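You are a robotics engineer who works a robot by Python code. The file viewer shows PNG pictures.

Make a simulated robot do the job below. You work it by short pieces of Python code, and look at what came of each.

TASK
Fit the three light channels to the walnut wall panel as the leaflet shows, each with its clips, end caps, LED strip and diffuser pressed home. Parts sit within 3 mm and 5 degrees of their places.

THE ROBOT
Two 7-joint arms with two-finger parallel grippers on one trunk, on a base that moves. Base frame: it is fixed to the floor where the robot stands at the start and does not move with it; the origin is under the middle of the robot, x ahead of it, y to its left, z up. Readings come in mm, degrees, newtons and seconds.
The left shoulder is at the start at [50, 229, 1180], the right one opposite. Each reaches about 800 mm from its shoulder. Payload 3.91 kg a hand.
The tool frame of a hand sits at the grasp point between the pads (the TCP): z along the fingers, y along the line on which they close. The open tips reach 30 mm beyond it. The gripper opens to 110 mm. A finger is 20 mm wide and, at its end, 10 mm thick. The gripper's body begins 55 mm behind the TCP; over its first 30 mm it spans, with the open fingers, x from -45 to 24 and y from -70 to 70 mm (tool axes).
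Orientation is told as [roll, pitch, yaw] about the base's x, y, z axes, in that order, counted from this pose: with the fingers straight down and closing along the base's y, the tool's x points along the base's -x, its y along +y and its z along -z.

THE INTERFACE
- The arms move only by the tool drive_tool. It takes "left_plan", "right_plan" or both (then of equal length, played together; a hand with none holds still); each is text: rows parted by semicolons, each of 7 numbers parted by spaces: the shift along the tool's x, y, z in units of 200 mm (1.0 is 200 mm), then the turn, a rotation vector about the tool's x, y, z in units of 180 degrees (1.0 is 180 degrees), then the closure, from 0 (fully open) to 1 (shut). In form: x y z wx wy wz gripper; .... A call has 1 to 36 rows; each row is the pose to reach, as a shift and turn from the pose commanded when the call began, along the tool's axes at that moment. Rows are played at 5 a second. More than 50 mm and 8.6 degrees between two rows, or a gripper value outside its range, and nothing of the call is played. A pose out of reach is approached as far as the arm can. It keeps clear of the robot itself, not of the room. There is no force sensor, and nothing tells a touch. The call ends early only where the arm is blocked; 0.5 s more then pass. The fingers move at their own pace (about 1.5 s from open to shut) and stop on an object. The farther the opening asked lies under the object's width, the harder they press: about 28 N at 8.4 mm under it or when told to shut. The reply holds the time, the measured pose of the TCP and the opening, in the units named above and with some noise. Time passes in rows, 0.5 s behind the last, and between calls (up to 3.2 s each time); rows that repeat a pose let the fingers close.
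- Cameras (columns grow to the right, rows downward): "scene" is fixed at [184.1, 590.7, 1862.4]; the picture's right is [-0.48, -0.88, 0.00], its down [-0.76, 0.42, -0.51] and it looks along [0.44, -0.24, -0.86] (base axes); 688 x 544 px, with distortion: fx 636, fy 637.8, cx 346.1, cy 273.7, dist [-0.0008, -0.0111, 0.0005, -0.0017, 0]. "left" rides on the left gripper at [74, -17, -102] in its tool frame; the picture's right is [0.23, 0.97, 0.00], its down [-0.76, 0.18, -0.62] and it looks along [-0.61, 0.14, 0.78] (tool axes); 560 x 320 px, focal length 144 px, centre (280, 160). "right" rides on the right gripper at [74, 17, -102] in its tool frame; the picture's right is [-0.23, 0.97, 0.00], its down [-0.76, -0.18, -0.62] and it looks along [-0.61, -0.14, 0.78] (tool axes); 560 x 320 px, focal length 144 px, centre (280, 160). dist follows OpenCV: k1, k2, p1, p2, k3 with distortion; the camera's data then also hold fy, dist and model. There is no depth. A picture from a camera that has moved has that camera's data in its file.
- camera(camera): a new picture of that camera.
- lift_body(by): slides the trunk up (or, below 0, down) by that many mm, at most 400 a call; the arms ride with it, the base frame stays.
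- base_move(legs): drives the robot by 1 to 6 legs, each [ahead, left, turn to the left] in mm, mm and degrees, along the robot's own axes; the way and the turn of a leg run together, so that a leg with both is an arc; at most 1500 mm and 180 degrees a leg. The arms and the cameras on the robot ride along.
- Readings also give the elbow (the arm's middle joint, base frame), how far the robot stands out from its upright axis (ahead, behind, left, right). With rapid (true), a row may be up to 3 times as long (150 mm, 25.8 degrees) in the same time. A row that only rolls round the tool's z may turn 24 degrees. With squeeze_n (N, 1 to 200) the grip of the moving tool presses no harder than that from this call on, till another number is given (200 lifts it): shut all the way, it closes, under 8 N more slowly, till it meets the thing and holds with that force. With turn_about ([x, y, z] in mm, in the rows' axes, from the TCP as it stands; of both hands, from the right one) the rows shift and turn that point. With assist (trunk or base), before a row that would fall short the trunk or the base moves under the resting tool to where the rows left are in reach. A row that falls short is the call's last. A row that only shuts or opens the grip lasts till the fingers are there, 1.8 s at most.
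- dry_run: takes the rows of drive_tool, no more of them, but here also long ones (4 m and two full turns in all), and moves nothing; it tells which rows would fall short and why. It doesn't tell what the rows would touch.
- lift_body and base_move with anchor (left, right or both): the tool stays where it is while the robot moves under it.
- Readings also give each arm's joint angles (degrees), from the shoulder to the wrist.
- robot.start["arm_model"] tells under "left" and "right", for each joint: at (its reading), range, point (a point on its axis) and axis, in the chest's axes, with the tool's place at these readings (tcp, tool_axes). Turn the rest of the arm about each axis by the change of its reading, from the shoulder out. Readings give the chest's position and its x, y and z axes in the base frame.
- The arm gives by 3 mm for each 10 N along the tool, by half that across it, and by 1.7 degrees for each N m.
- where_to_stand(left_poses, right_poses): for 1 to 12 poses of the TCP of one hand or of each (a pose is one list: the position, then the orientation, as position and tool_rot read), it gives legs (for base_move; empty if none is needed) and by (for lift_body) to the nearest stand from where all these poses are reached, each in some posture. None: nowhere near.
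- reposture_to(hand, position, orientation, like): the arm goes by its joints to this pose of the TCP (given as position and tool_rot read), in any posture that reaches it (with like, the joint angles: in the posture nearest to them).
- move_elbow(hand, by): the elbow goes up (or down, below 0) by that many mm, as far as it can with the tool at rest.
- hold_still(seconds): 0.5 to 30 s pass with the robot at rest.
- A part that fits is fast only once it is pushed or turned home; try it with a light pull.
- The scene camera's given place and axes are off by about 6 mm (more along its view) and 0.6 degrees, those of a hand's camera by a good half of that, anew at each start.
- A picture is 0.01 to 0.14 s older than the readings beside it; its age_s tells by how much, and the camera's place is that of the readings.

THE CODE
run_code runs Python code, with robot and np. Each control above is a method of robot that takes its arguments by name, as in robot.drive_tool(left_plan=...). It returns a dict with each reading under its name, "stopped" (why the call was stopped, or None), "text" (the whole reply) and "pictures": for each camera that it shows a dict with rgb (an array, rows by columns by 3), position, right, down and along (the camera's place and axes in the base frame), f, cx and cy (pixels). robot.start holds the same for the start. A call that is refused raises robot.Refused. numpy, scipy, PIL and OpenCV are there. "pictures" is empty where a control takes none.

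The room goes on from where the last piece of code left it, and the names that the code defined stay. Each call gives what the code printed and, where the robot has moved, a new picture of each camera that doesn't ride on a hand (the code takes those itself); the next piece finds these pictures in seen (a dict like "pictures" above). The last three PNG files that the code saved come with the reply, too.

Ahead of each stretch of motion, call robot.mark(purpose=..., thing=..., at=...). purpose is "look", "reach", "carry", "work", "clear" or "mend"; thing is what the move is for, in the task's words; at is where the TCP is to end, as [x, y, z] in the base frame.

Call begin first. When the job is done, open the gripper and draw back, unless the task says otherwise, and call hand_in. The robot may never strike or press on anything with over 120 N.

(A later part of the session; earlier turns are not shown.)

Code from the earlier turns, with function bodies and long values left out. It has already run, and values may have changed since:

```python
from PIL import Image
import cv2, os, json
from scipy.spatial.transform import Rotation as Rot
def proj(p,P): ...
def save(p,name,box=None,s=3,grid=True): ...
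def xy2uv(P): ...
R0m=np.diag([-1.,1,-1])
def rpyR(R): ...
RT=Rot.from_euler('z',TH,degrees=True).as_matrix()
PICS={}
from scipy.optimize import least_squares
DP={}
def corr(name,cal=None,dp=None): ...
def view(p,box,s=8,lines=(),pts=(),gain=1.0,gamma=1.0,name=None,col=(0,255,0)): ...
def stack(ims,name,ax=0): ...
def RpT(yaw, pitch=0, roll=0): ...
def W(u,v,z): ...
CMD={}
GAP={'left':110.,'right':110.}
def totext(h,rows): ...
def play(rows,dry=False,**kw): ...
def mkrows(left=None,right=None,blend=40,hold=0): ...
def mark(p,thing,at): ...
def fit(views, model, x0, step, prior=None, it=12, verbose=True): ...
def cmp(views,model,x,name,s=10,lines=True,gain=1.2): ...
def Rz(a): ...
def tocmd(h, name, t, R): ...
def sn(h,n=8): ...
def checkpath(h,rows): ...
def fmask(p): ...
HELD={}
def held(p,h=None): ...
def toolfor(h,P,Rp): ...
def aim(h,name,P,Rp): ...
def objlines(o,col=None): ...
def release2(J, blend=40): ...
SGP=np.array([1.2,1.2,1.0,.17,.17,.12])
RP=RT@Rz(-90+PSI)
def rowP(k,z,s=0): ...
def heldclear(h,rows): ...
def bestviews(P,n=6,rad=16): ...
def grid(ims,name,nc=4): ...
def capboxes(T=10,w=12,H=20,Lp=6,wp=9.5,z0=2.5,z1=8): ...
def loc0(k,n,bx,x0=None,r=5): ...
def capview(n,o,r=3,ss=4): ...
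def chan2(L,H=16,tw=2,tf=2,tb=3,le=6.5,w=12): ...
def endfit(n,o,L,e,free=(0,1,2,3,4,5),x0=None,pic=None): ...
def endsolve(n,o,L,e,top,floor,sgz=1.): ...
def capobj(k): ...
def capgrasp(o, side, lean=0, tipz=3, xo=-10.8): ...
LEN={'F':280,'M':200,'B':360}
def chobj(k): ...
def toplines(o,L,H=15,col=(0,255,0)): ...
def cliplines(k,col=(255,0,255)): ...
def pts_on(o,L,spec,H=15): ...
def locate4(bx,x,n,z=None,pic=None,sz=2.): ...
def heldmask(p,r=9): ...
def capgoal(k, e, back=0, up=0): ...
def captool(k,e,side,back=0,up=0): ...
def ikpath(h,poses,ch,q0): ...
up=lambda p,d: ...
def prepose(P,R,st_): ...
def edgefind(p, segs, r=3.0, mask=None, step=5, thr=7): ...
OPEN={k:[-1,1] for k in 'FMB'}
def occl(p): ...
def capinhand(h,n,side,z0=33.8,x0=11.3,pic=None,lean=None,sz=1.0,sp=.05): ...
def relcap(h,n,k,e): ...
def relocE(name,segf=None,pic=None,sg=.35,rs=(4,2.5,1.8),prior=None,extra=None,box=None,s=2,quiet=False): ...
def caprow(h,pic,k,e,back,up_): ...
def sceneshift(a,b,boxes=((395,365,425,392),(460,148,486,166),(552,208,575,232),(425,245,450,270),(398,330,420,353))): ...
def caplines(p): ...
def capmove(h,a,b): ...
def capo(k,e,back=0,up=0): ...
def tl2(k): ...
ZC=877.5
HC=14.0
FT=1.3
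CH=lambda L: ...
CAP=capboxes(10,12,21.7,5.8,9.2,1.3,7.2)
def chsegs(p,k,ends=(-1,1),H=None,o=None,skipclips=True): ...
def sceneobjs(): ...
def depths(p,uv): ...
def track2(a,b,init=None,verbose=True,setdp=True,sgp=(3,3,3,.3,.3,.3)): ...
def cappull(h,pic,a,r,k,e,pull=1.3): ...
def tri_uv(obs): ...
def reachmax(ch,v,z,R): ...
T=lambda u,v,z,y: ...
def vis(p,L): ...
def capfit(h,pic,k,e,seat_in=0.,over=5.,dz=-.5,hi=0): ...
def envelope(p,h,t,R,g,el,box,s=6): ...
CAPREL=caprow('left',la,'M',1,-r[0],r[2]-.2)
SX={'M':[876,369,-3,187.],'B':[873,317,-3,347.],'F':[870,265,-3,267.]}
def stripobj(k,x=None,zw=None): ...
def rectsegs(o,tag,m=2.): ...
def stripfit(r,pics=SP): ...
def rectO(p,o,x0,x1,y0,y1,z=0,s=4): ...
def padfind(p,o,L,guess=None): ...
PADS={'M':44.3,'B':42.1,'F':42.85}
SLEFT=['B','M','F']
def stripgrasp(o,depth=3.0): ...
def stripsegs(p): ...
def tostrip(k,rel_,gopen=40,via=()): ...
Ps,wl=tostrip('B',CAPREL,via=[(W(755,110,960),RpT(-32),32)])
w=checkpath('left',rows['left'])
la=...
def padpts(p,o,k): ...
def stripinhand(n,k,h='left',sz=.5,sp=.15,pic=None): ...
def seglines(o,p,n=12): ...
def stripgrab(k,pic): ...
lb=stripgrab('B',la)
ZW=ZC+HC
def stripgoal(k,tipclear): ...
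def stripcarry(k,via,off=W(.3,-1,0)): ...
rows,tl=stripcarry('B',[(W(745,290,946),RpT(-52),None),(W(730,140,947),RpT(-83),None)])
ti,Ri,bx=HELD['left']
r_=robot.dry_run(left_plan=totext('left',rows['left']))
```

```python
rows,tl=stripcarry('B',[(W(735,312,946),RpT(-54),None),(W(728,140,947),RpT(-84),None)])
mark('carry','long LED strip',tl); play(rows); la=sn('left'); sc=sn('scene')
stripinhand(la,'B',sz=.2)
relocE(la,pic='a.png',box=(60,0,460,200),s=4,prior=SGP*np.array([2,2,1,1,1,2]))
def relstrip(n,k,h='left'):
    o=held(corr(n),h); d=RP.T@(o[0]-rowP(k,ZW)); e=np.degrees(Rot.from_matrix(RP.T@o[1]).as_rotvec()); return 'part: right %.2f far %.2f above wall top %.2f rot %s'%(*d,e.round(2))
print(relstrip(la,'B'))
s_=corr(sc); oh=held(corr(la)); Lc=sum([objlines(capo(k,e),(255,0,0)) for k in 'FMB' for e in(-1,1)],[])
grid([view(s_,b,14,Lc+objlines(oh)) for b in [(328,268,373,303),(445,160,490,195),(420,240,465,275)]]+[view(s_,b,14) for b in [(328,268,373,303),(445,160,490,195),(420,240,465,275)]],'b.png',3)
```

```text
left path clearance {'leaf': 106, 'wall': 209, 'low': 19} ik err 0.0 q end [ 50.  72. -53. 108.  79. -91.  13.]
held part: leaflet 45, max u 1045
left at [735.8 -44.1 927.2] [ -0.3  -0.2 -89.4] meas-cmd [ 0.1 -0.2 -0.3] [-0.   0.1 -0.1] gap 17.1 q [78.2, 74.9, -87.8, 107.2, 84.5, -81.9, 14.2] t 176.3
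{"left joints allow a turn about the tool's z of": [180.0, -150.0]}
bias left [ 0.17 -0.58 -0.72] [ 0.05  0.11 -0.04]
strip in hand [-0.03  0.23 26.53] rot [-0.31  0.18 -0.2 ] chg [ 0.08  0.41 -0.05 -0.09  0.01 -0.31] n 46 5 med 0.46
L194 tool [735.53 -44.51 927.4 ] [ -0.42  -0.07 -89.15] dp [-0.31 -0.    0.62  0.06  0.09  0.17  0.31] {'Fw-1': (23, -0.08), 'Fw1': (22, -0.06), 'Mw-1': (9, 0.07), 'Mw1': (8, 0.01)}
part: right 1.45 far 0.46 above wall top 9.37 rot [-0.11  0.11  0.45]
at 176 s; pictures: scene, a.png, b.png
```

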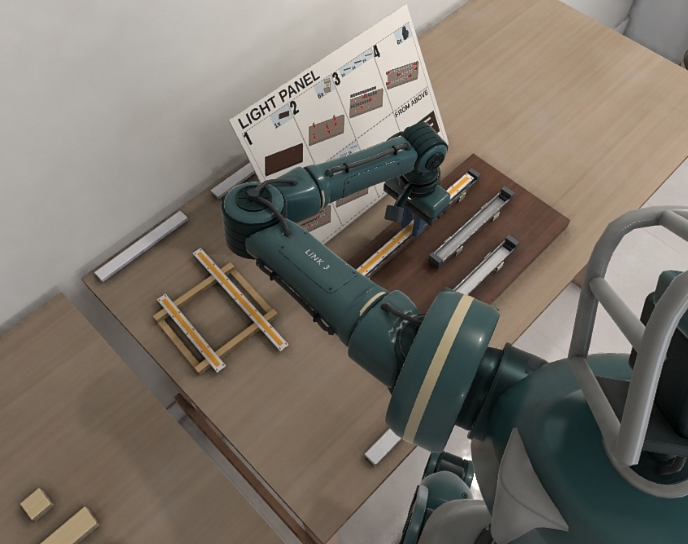

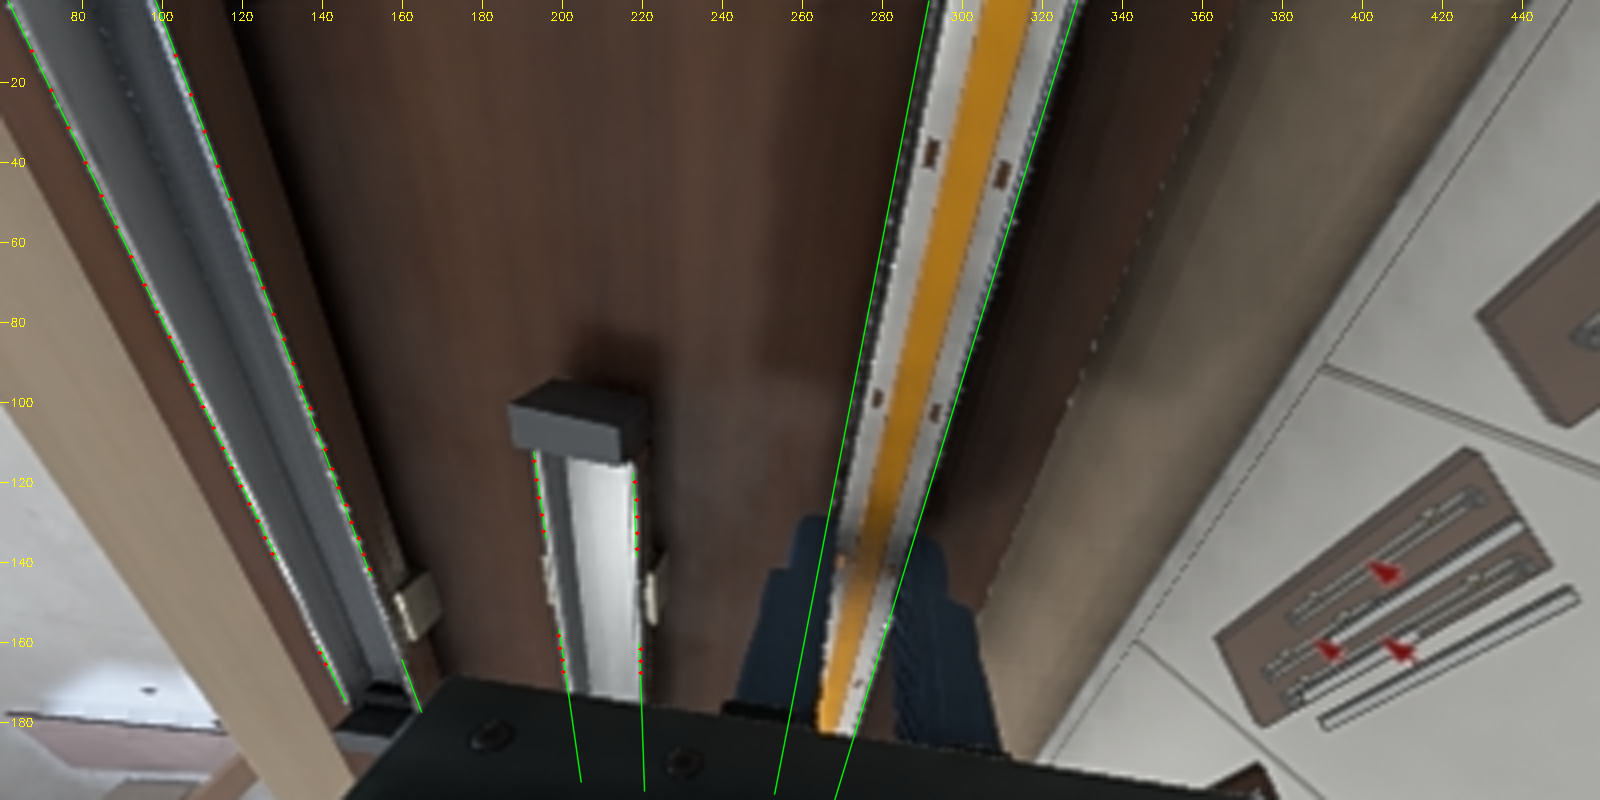

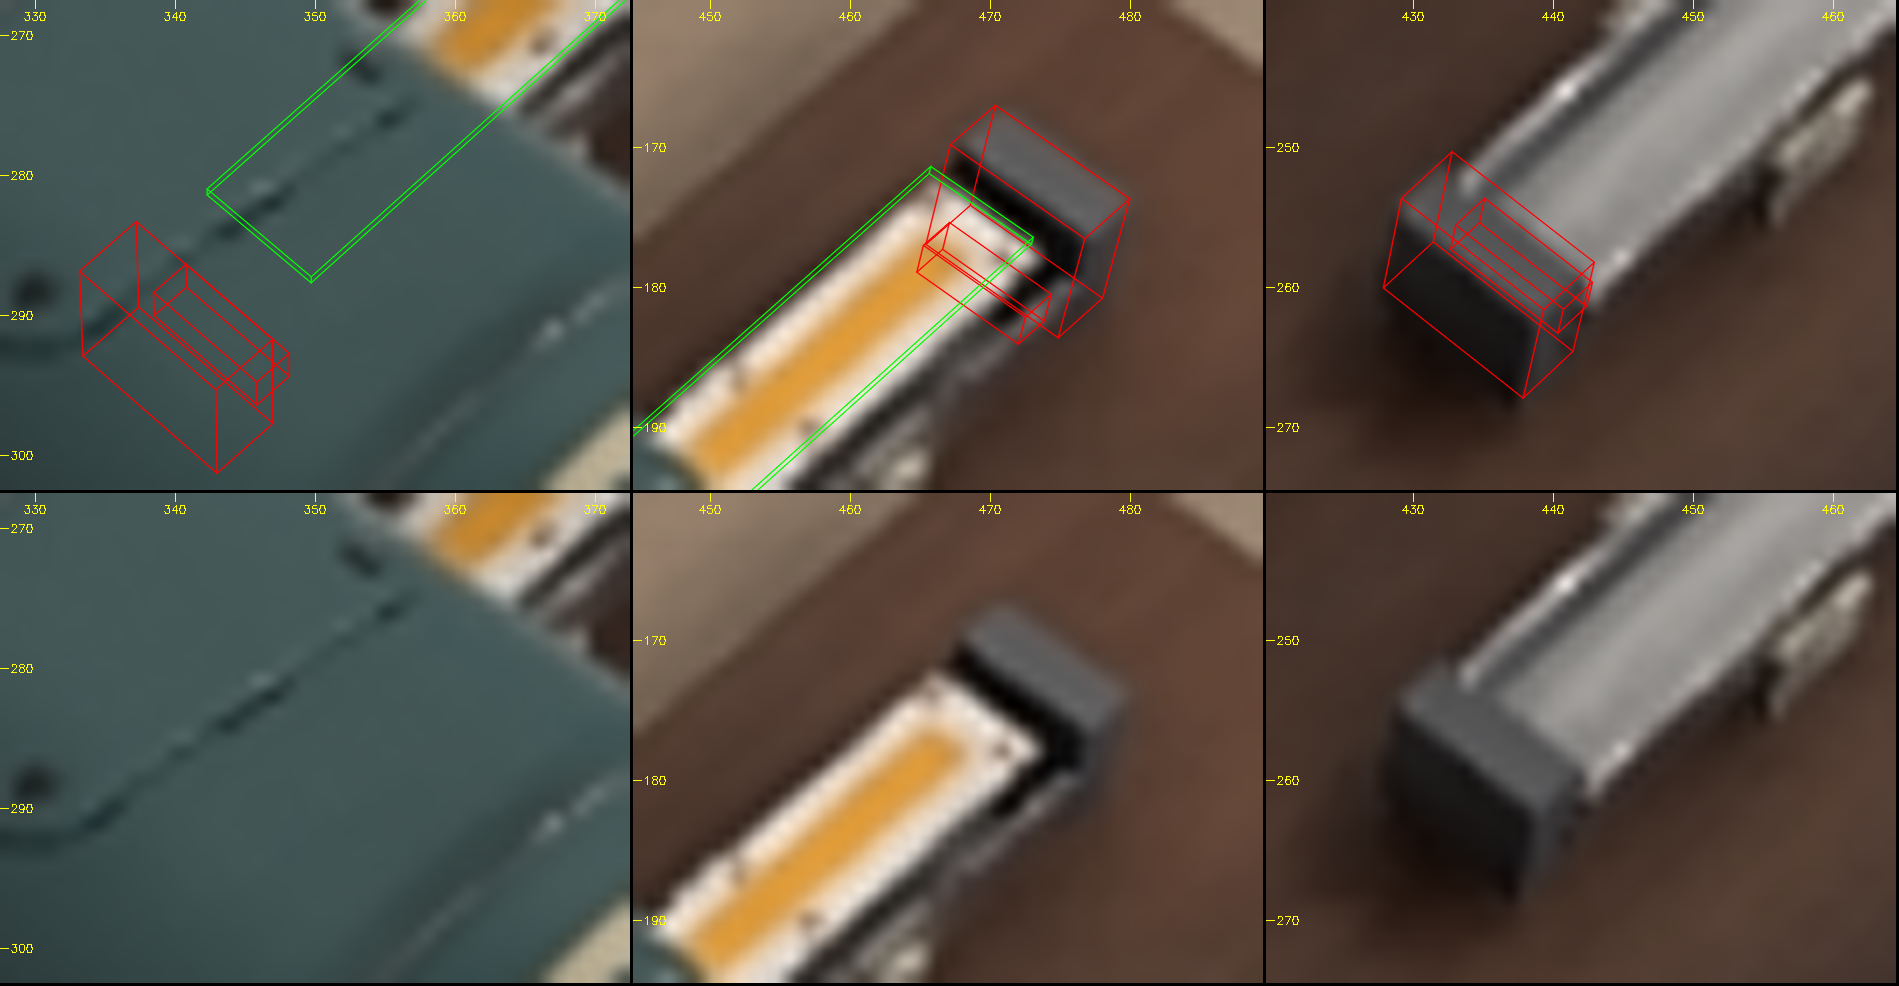

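```python
def stripepts(p,o,L,zs=0.):
    im,ok,xs,ys=rectO(p,o,-L/2+10,L/2-10,-7,7,zs,4); c=(im[...,0]-im[...,2])/np.maximum(im[...,0],1); out=[]
    for i in range(8,len(xs)-8,16):
        if not ok[np.abs(ys)<5.5][:,i-6:i+7].all(): continue
        if abs(xs[i]/PADS_K-np.round(xs[i]/PADS_K))*PADS_K<4: continue
        pr=c[:,i-6:i+7].mean(1); lo=np.median(pr[np.abs(ys)>5.3]); hi=np.median(pr[np.abs(ys)<2]); 
        if hi-lo<.25: continue
        m=np.clip(((pr-lo)/(hi-lo)-.3)/.4,0,1)*(np.abs(ys)<5.5); out.append((xs[i],ys@m/m.sum(),m.sum()/4))
    return np.array(out)
HB0=(np.array([-.11,-.18,26.58]),Rot.from_rotvec(np.radians([-.22,.17,.11])).as_matrix()@R0m,HELD['left'][2]); HELD['left']=HB0; PADS_K=PADS['B']
for n in(lb,la):
    A=stripepts(corr(n),held(corr(n)),345); f_=np.polyfit(A[:,0],A[:,1],1); print(n,len(A),'x range',A[0,0],A[-1,0],'y0 %.2f slope deg %.2f width %.2f'%(f_[1],np.degrees(f_[0]),A[:,2].mean()),'res',np.std(A[:,1]-np.polyval(f_,A[:,0])).round(2),[round(x,2) for s,x,d in padfind(corr(n),held(corr(n)),345)])
def capoff(n,k,e,pic=None,free=(0,1)):
    o=capo(k,e); ch_=chobj(k); p=corr(n)
    m=lambda y,i:[(o[0]+RP@[y[0],y[1],0],o[1],[(lo,hi,lb_+5) for lo,hi,lb_ in CAP]),(ch_[0]+RP@[y[0],y[1],0],ch_[1],ch_[2])]
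    v=capview(n,o,r=2,ss=6); y=fit([v],m,[0,0],[.25,.25],prior=[3,3],verbose=False)
    if pic: cmp([v],m,y,pic,9,gain=1.6)
    print(n,'cap',k,e,'appears shifted right %.2f far %.2f'%tuple(y)); return y
capoff(la,'M',-1,'c.png'); 
for n in('S192',sc): capoff(n,'M',-1); capoff(n,'M',1); capoff(n,'F',1)
capoff('S192','B',1); capoff('S192','B',-1)
```

```text
L193 18 x range -100.5 -16.5 y0 0.14 slope deg -0.02 width 7.62 res 0.03 [-84.24, -42.06, -84.25, -41.95, 42.21]
L194 18 x range -100.5 -16.5 y0 0.16 slope deg -0.03 width 7.67 res 0.02 [-84.28, -42.17, -84.3, -42.12, 42.26]
L194 cap M -1 appears shifted right -0.21 far -0.02
S192 cap M -1 appears shifted right -2.12 far -0.83
S192 cap M 1 appears shifted right -0.26 far -1.11
S192 cap F 1 appears shifted right -0.12 far -1.33
S195 cap M -1 appears shifted right -2.16 far -0.83
S195 cap M 1 appears shifted right -0.26 far -1.14
S195 cap F 1 appears shifted right -0.10 far -1.34
S192 cap B 1 appears shifted right -0.06 far -1.22
S192 cap B -1 appears shifted right 0.04 far 0.33
at 176 s; pictures: c.png
```

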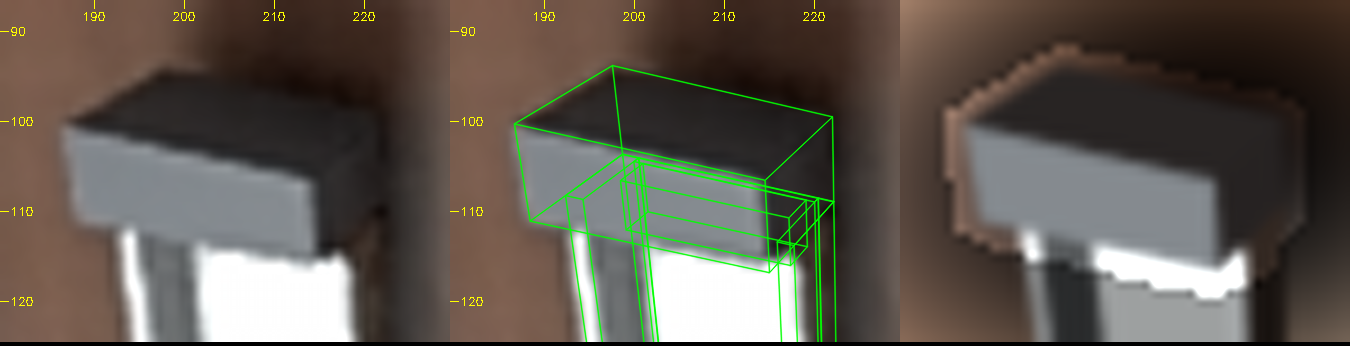

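```python
p=corr(la); Lk=sum([cliplines(k) for k in('ML','FR','MR','BL','BR','FL')],[])
Lc=sum([objlines(capo(k,e),(255,0,0)) for k in 'FMB' for e in(-1,1)],[]); 
s2_=corr('S192')
grid([view(p,(180,88,235,165),9,vis(p,Lk+Lc),gain=1.8),view(p,(180,88,235,165),9,gain=1.8),view(p,(130,130,185,195),9,vis(p,Lk+Lc),gain=1.8),view(s2_,(422,235,470,272),12,Lk+Lc,gain=1.8),view(s2_,(328,266,376,303),12,Lk+Lc,gain=1.8),view(s2_,(478,182,526,222),12,Lk+Lc,gain=1.8)],'a.png',3)
```

```text
at 176 s; pictures: a.png
```

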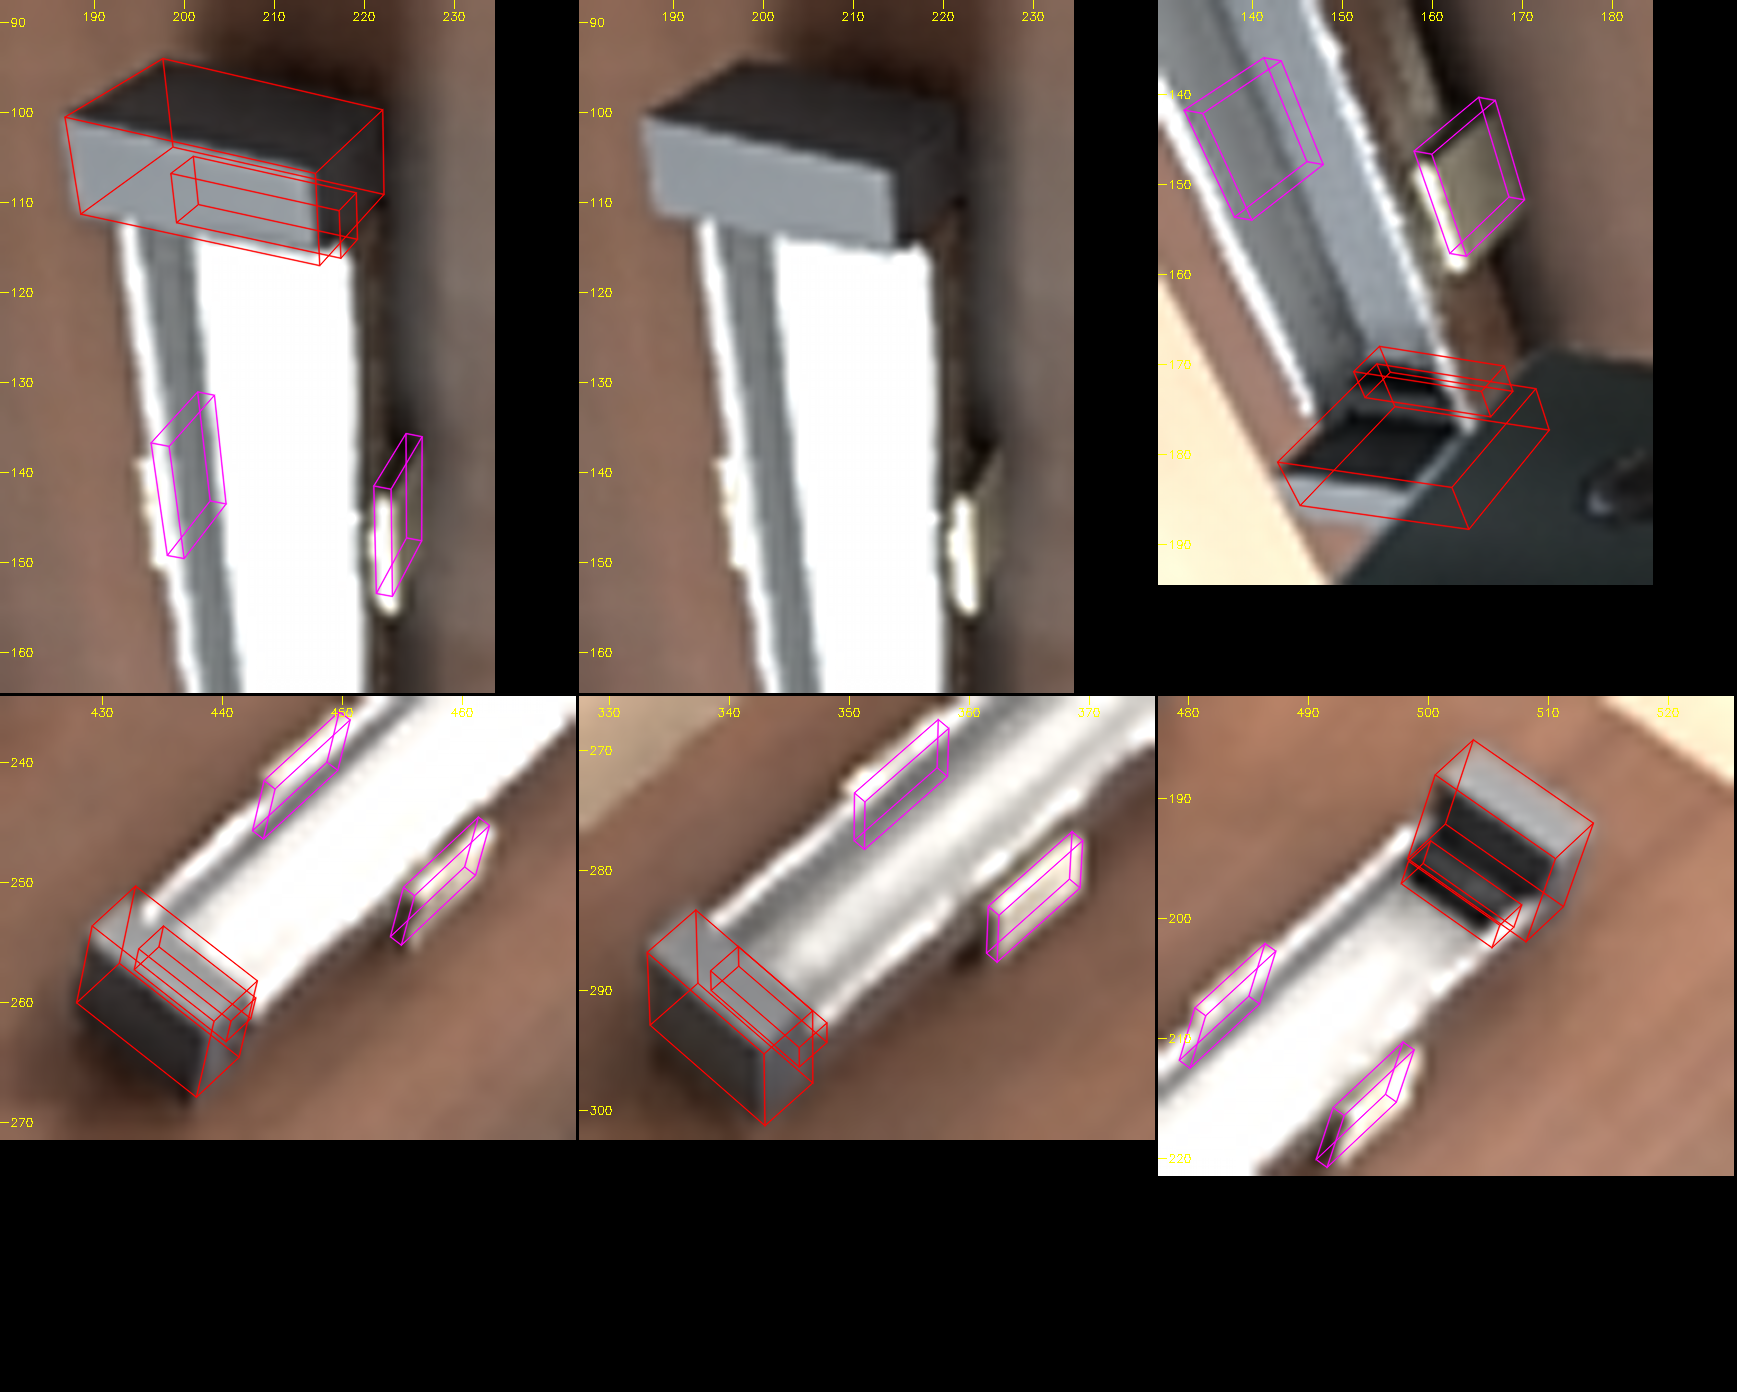

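```python
scs=[n for n in PICS if n[0]=='S' and n[1:].isdigit() and int(n[1:])>160]; print(scs)
def topview(n,k,e,s=12,z=21.7,lines=True):
    o=(rowP(k,ZC),RP,None); L=LEN[k]; x0=e*(L/2+5)
    im,ok,xs,ys=rectO(corr(n),o,x0-22,x0+22,-20,20,z,s); im=np.clip(255*(np.clip(im*1.7,0,255)/255)**.9,0,255).astype(np.uint8).copy()
    for x in(x0-5,x0+5):
        X=int((x-xs[0])*s); cv2.line(im,(X,0),(X,60),(0,255,0),1); cv2.line(im,(X,im.shape[0]-60),(X,im.shape[0]),(0,255,0),1)
    cv2.putText(im,'%s %s%d'%(n,k,e),(5,18),0,.55,(0,255,255),2); return im
grid([topview(n,k,e,9) for n,k,e in[('S172','F',-1),('S172','B',1),('S192','B',-1),('S192','M',-1),('S186','M',-1),('S192','M',1),('S192','F',1),('S192','B',1)]],'a.png',4)
for n,k,e in[('S172','F',-1),('S186','M',-1),('S179','B',-1)]: capoff(n,k,e)
for k,e in[('F',-1),('M',-1)]:
    print(k,[l for l in bestviews(rowP(k,ZC+15,LEN[k]/2),200) if l[1][1:].isdigit() and int(l[1][1:])>169])
```

```text
['S165', 'S172', 'S174', 'S179', 'S184', 'S186', 'S192', 'S195']
S172 cap F -1 appears shifted right 1.13 far 0.03
S186 cap M -1 appears shifted right -2.11 far -0.82
S179 cap B -1 appears shifted right 0.07 far 0.33
F [(296, 'L180', [79, 269], [435, 330, 95]), (317, 'L178', [90, 253], [436, 333, 123])]
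M [(142, 'L194', [205, 112], [60, 68, 140]), (153, 'L182', [274, 152], [-17, 88, 125]), (153, 'L183', [274, 152], [-17, 88, 125]), (166, 'L181', [272, 160], [-16, 103, 130])]
at 176 s; pictures: a.png
```

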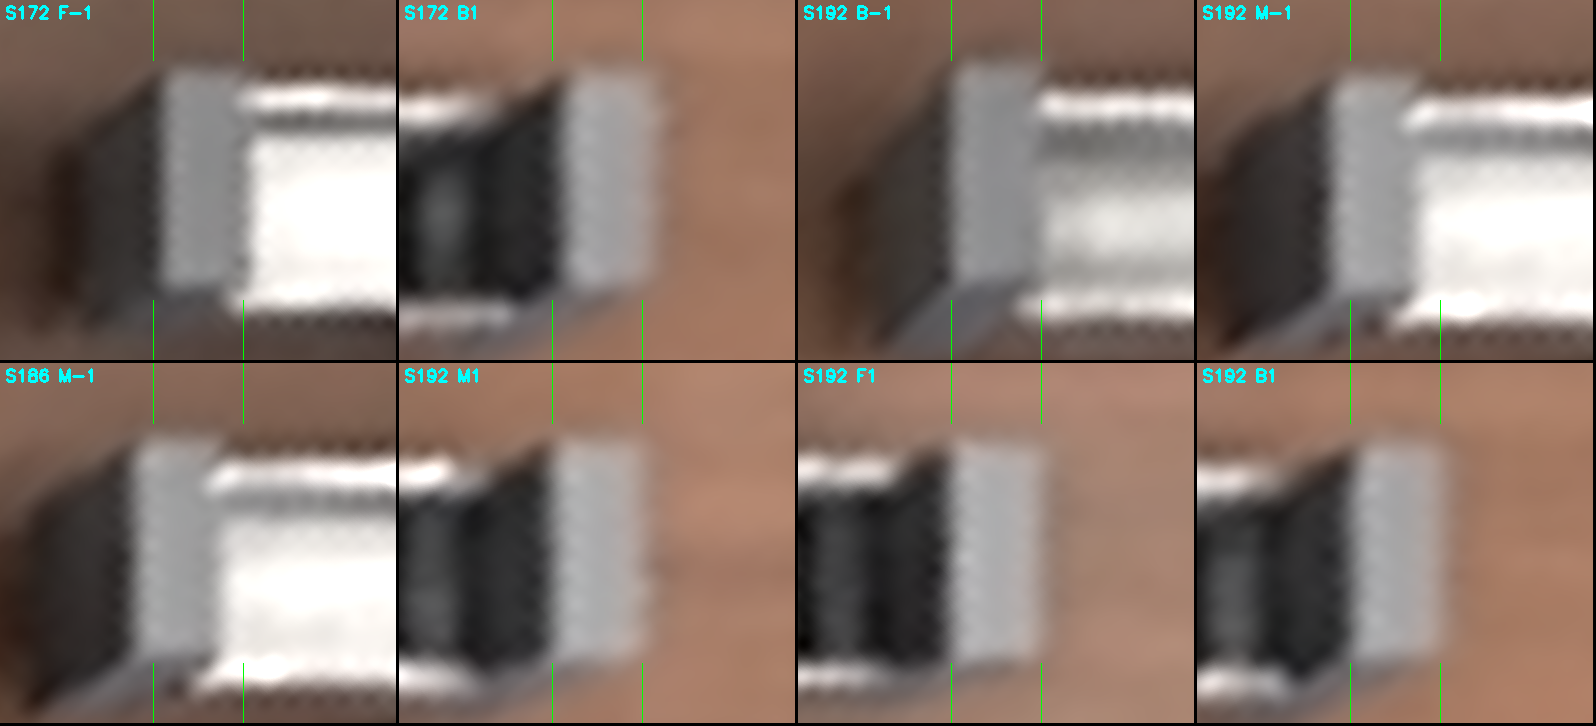

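```python
HELD['left']=HB0
def wallcheck(n,k,x0=-95,x1=-15):
    o=chobj(k); p=corr(n); t=corr(n)['tool'][0]; c=(RP.T@(t-o[0]))[0]
    im,ok,xs,ys=rectO(p,o,c+x0,c+x1,-16,16,HC,8); g=im.mean(2); ims=np.clip(im*1.3,0,255).astype(np.uint8).copy()
    for y in(-12,-10.2,10.2,12):
        Y=int((16-y)*8)
        for X in range(0,ims.shape[1],80): cv2.line(ims,(X,Y),(X+14,Y),(0,255,0),1)
    return ims
y=capoff(la,'F',1,'c.png')
stack([cv2.resize(wallcheck(la,'B'),None,fx=2,fy=2,interpolation=cv2.INTER_CUBIC)],'a.png')
print(relstrip(la,'B'))
# strip end in the scene against the right cap
oh=held(corr(la)); s_=corr(sc)
im,ok,xs,ys=rectO(s_,(rowP('B',ZC),RP,None),140,200,-20,20,oh[0][2]-ZC,12); im=np.clip(im,0,255).astype(np.uint8).copy()
for x in(172.6,180,190): cv2.line(im,(int((x-140)*12),0),(int((x-140)*12),480),(0,255,0),1)
for y_ in(-9,9): cv2.line(im,(0,int((20-y_)*12)),(720,int((20-y_)*12)),(0,255,0),1)
Image.fromarray(im).save('b.png')
```

```text
L194 cap F 1 appears shifted right 0.00 far 0.00
part: right 1.53 far 0.05 above wall top 9.32 rot [-0.2   0.1   0.14]
at 176 s; pictures: c.png, a.png, b.png
```

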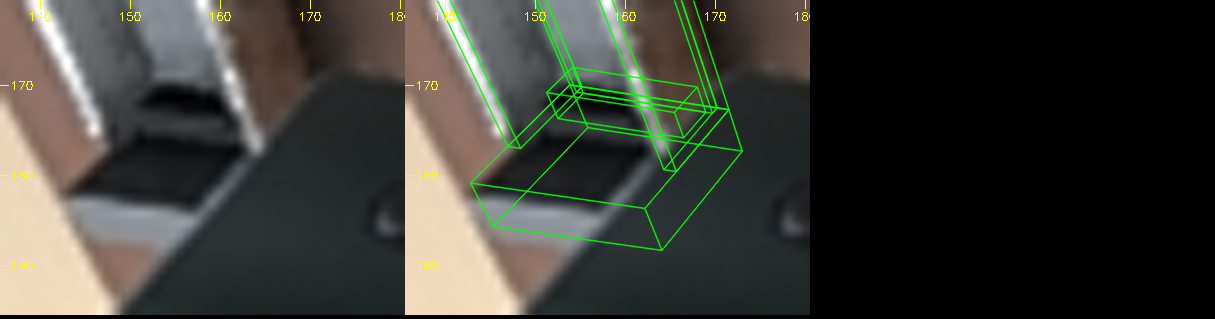

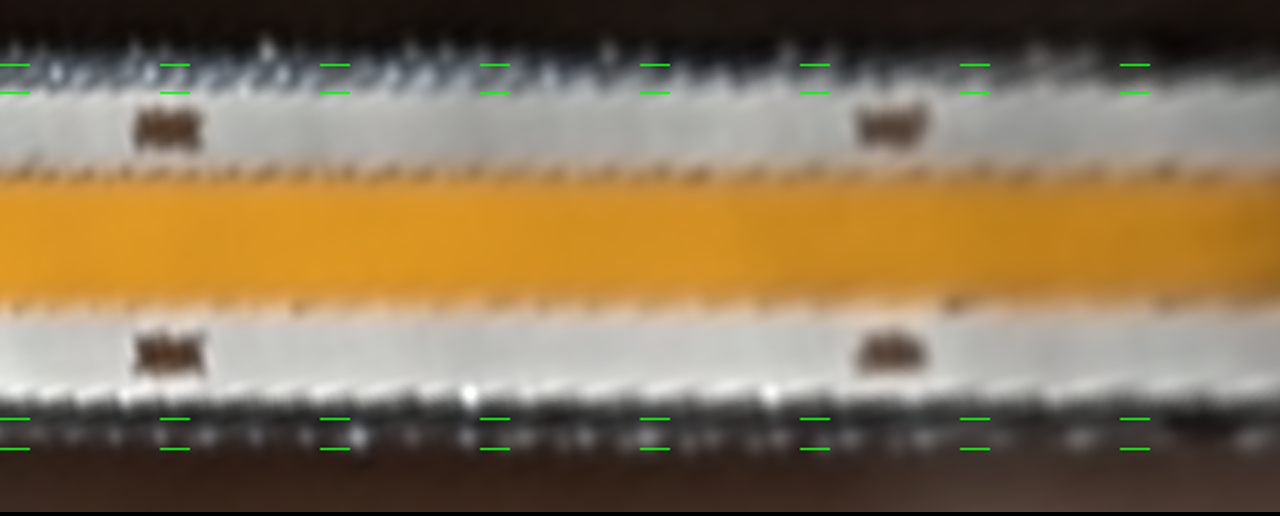

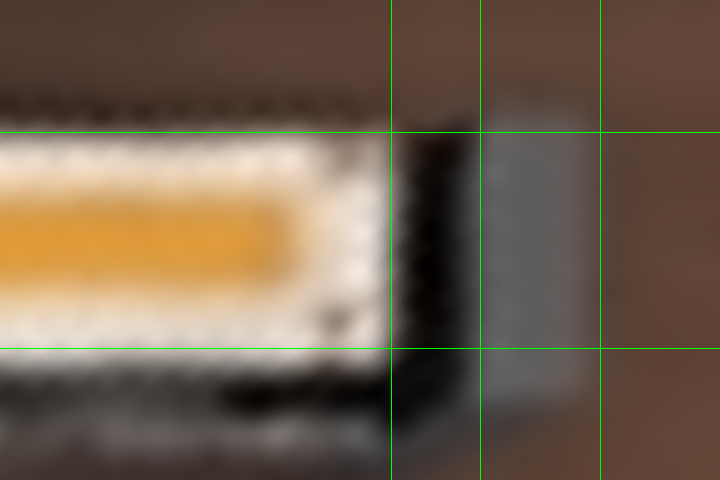

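```python
def striplay(pic,k,along=0.,lat=0.,yaw=0.,gopen=25):
    P,Rp=stripgoal(k,.2); ts,Rs=aim('left',pic,P+RP@[along,lat,0],Rp@Rz(yaw)); mark('carry',{'B':'long','M':'short','F':'medium'}[k]+' LED strip',ts)
    g=GAP['left']; play({'left':[(ts+[0,0,2.5],Rs,g),(ts,Rs,g),(ts,Rs,g),(ts,Rs,gopen)]}); return ts,Rs
ts,Rs=striplay(la,'B',along=1.55,lat=.2,yaw=.07)
lb=sn('left'); sc=sn('scene'); HELD['left']=None; DP[lb]=DP[la].copy()
def stripin(k): return (rowP(k,ZC+FT+1.5),RP,stripobj(k)[2])
def stripcheck(n,k):
    global PADS_K
    PADS_K=PADS[k]; p=corr(n); o=stripin(k); A=stripepts(p,o,SX[k][3]); f_=np.polyfit(A[:,0],A[:,1],1)
    pd=[x-np.round(x/PADS_K)*PADS_K for s,x,d in padfind(p,o,SX[k][3])]
    print(n,'stripe n',len(A),'x %.0f..%.0f'%(A[0,0],A[-1,0]),'y0 %.2f slope %.2f width %.2f'%(f_[1],np.degrees(f_[0]),A[:,2].mean()),'pads',np.round(pd,2))
relocE(lb,prior=SGP*np.array([2,2,1,1,1,2])); stripcheck(lb,'B')
grid([view(corr(lb),(170,0,370,200),4,gain=1.2),view(corr(sc),(425,160,490,215),14,gain=1.2)],'a.png',2)
```

```text
left at [736.3 -43.7 924.2] [  0.2  -0.5 -89.3] meas-cmd [0.6 0.2 2.4] [-0.2 -0.2  0.1] gap 24.4 q [77.7, 75.0, -88.0, 107.4, 83.6, -81.2, 14.6] t 177.4
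{"left joints allow a turn about the tool's z of": [180.0, -150.0]}
bias left [ 0.5  -0.1   2.35] [-0.22 -0.23  0.11]
L196 tool [736.01 -44.   923.57] [  0.07  -0.52 -88.91] dp [-0.23 -0.   -0.59 -0.03  0.13  0.34  0.25] {'Bw-1': (17, -0.11), 'Bw1': (26, 0.08), 'Fw-1': (24, -0.09), 'Fw1': (22, 0.03), 'Mw-1': (8, 0.15), 'Mw1': (8, -0.1)}
L196 stripe n 25 x -101..19 y0 0.49 slope -0.05 width 8.29 pads [ -8.33   0.97 -12.5    1.61 -19.71   1.13   1.63   3.85   2.75]
at 177 s; pictures: scene, a.png
```

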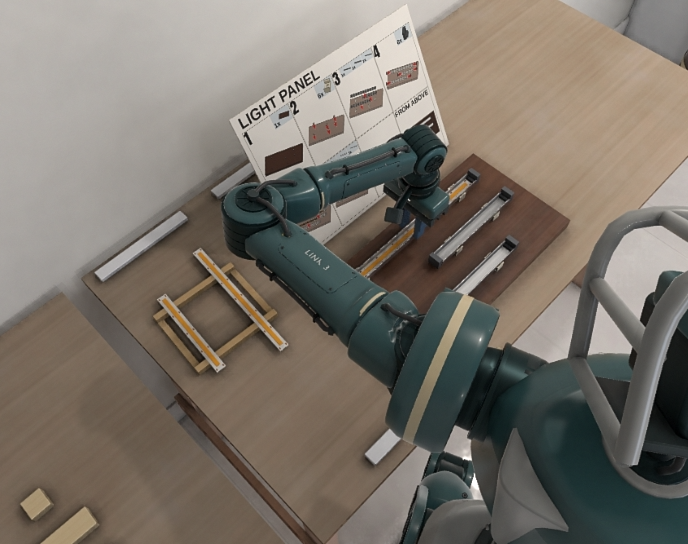

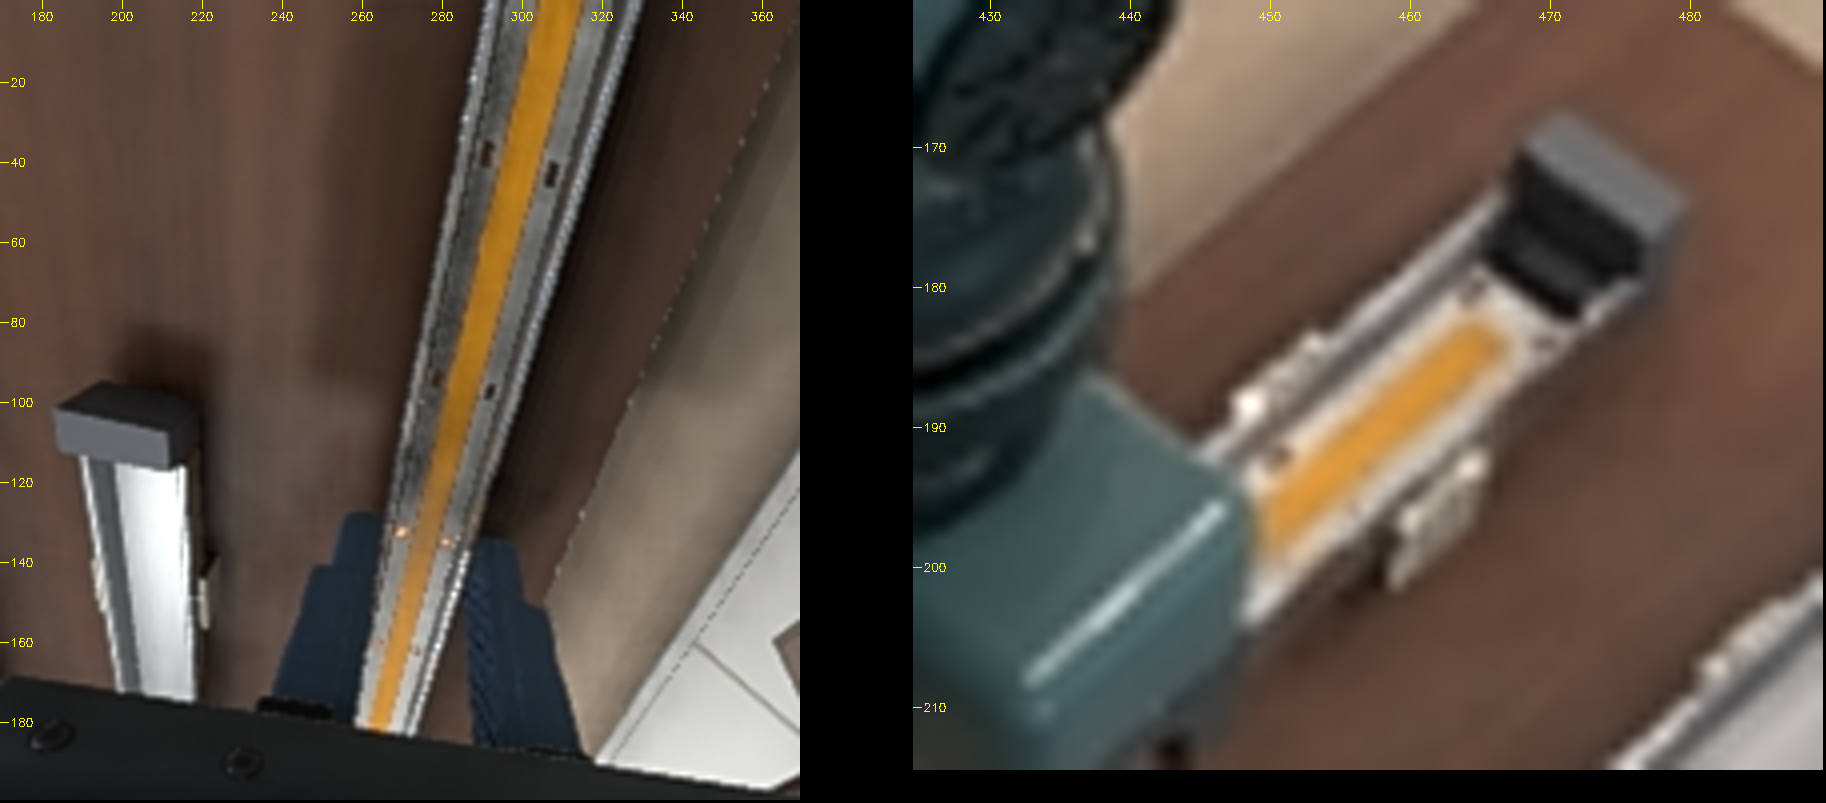

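```python
oc=(*capgoal('M',-1,.2,0),CAP); Pc,Rc_=capgrasp(oc,-1,xo=-13.2,tipz=4.6); tc_,Rc=tocmd('left',la,Pc,Rc_); t0_=CMD['left'][0]
mark('mend','end cap',Pc)
rows=mkrows(left=[(t0_+[0,0,22],None,28,12),(tc_+W(8,-2,34),Rc,36,30),(tc_+[0,0,20],Rc,36,14),(tc_,Rc,36,12)],blend=12); print([np.round(xy2uv(r_[0])).tolist() for r_ in rows['left']])
rows['left']+=[(tc_,Rc,12)]
play(rows); lc=sn('left'); sc=sn('scene'); capinhand('left',lc,-1,z0=34.6,x0=13.2,pic='c.png',sz=.4)
relocE(lc,prior=SGP*np.array([2,2,1,1,1,2])); print(relcap('left',lc,'M',-1))
grid([view(corr(n),(200,0,460,200),3,gain=1.3) for n in('L183',lc)],'a.png',2)
```

```text
[[736.0, -44.0, 928.0], [735.0, -44.0, 939.0], [712.0, -36.0, 945.0], [685.0, -27.0, 946.0], [665.0, -21.0, 941.0], [661.0, -20.0, 929.0], [661.0, -20.0, 917.0], [661.0, -20.0, 912.0]]
left at [660.3 -18.2 912.3] [  0.2  -0.2 -89.7] meas-cmd [-0.2  1.7  0.1] [-0.1 -0.  -0.2] gap 22.9 q [78.7, 74.7, -92.8, 122.2, 79.8, -80.0, 29.8] t 179.9
{"left joints allow a turn about the tool's z of": [200.0, -140.0]}
bias left [-0.02  1.73 -0.59] [-0.08 -0.04 -0.14]
fit [-14.76   0.86  35.56   0.23] rms 9.34 it 3
L198 tool [659.81 -18.18 912.09] [  0.18  -0.2  -89.35] dp [-0.69 -0.    0.48 -0.02  0.05  0.33  0.22] {'Bw-1': (26, -0.03), 'Bw1': (28, 0.02), 'Fw-1': (27, -0.05), 'Fw1': (27, -0.05), 'Mw1': (3, -0.13)}
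left cap: in -0.83 lat 0.44 up -0.92 rot [0.18 0.03 0.05]
at 180 s; pictures: scene, c.png, a.png
```

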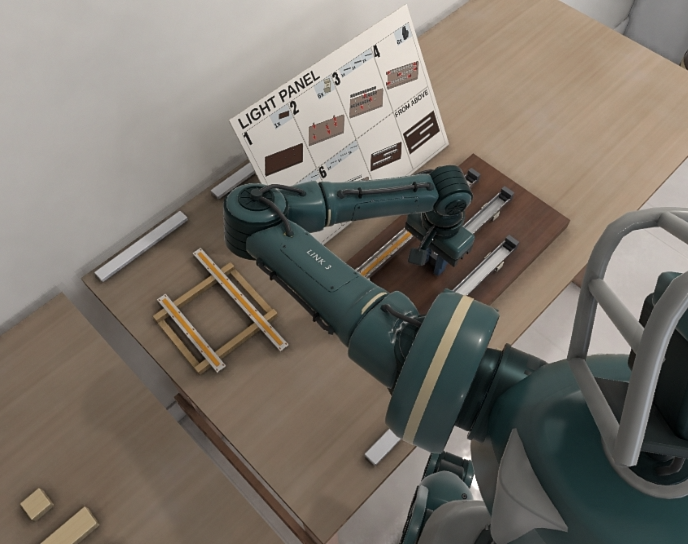

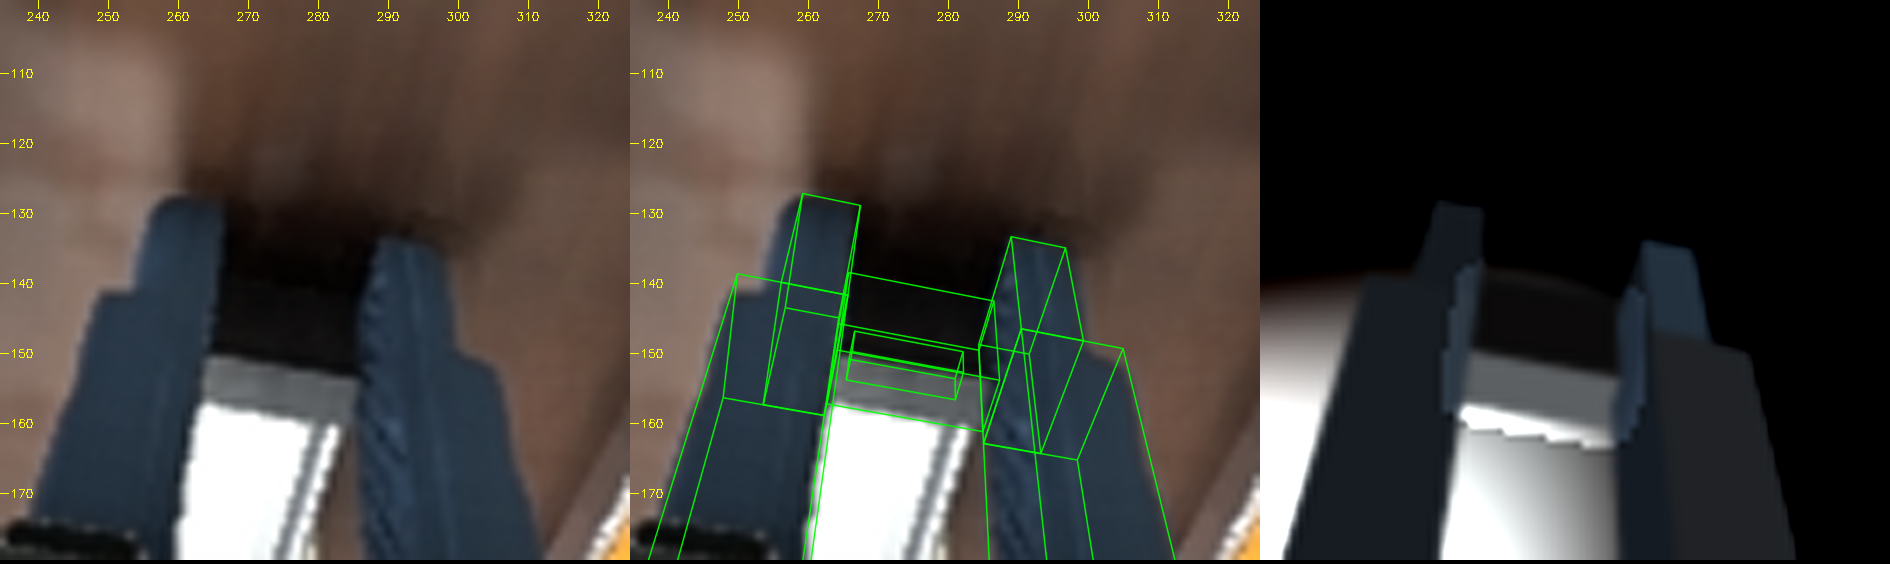

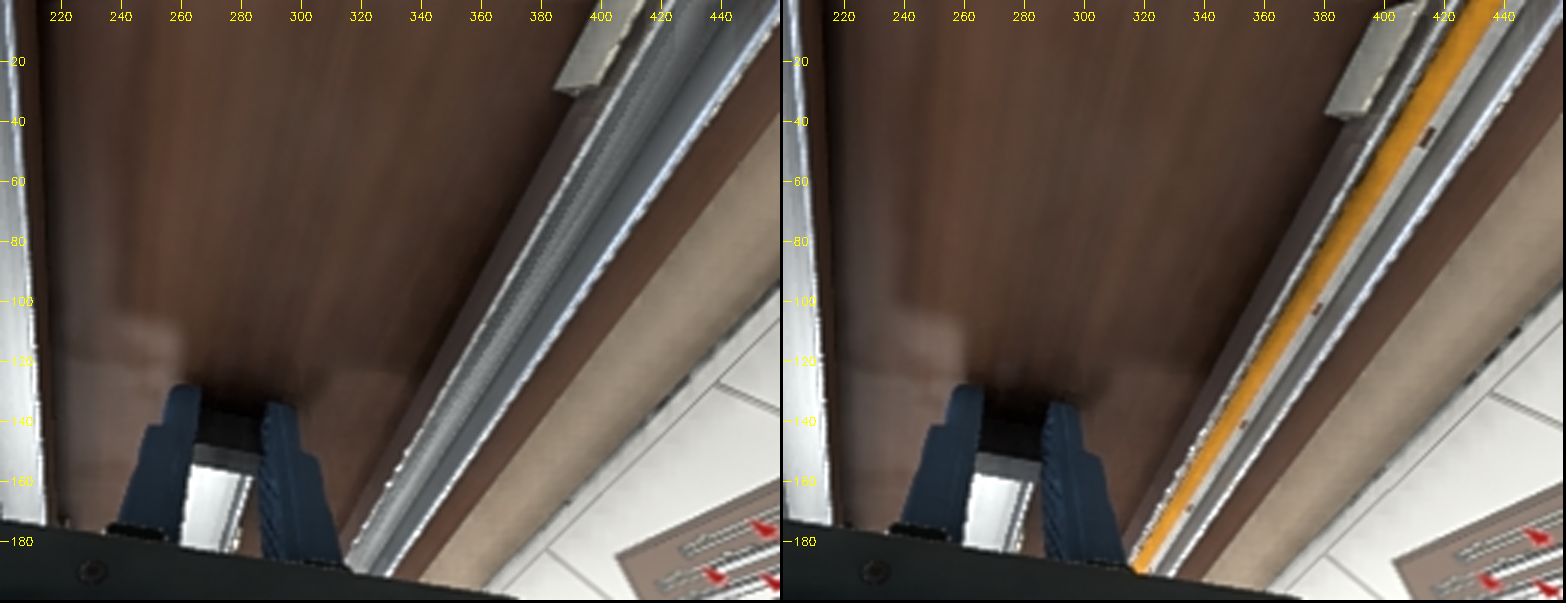

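```python
ax=RP@[1,0,0]; t0_,R0_=CMD['left']; g=GAP['left']; s0=sn('scene')
mark('mend','end cap',t0_+ax*2)
play({'left':[(t0_+ax*d_,R0_,g) for d_ in(2,4.5,7.3)]})
ld=sn('left'); s1=sn('scene'); DP[ld]=DP[lc].copy(); track2(lc,ld); print(relcap('left',ld,'M',-1)); sceneshift(s0,s1,((460,148,486,166),(552,208,575,232),(495,180,518,205),(497,232,522,256)))
grid([view(corr(n),(245,125,305,190),10,gain=1.6,gamma=.85) for n in(lc,ld)],'a.png',2)
```

```text
left at [660.2 -19.8 911.7] [  0.3   0.8 -89.8] meas-cmd [-0.4  7.4 -0.5] [ 0.9 -0.1 -0.3] gap 22.9 q [78.8, 73.6, -92.7, 121.0, 80.5, -81.0, 29.6] t 180.9
{"left joints allow a turn about the tool's z of": [200.0, -140.0]}
bias left [ 0.14  6.9  -1.01] [ 0.88 -0.06 -0.2 ]
 track L198 -> L201 n 110 med 0.05 moved [ 0.28 -1.93  0.36] cmd [ 0.08 -7.3   0.  ] rot [ 0.91 -0.02  0.05]
left cap: in 0.54 lat 0.73 up -0.79 rot [0.21 0.94 0.1 ]
panel shift [([-0.03, 0.03], 1.0), ([-0.02, -0.01], 1.0), ([0.01, -0.21], 0.991), ([0.03, -0.04], 0.999)]
at 181 s; pictures: scene, a.png
```

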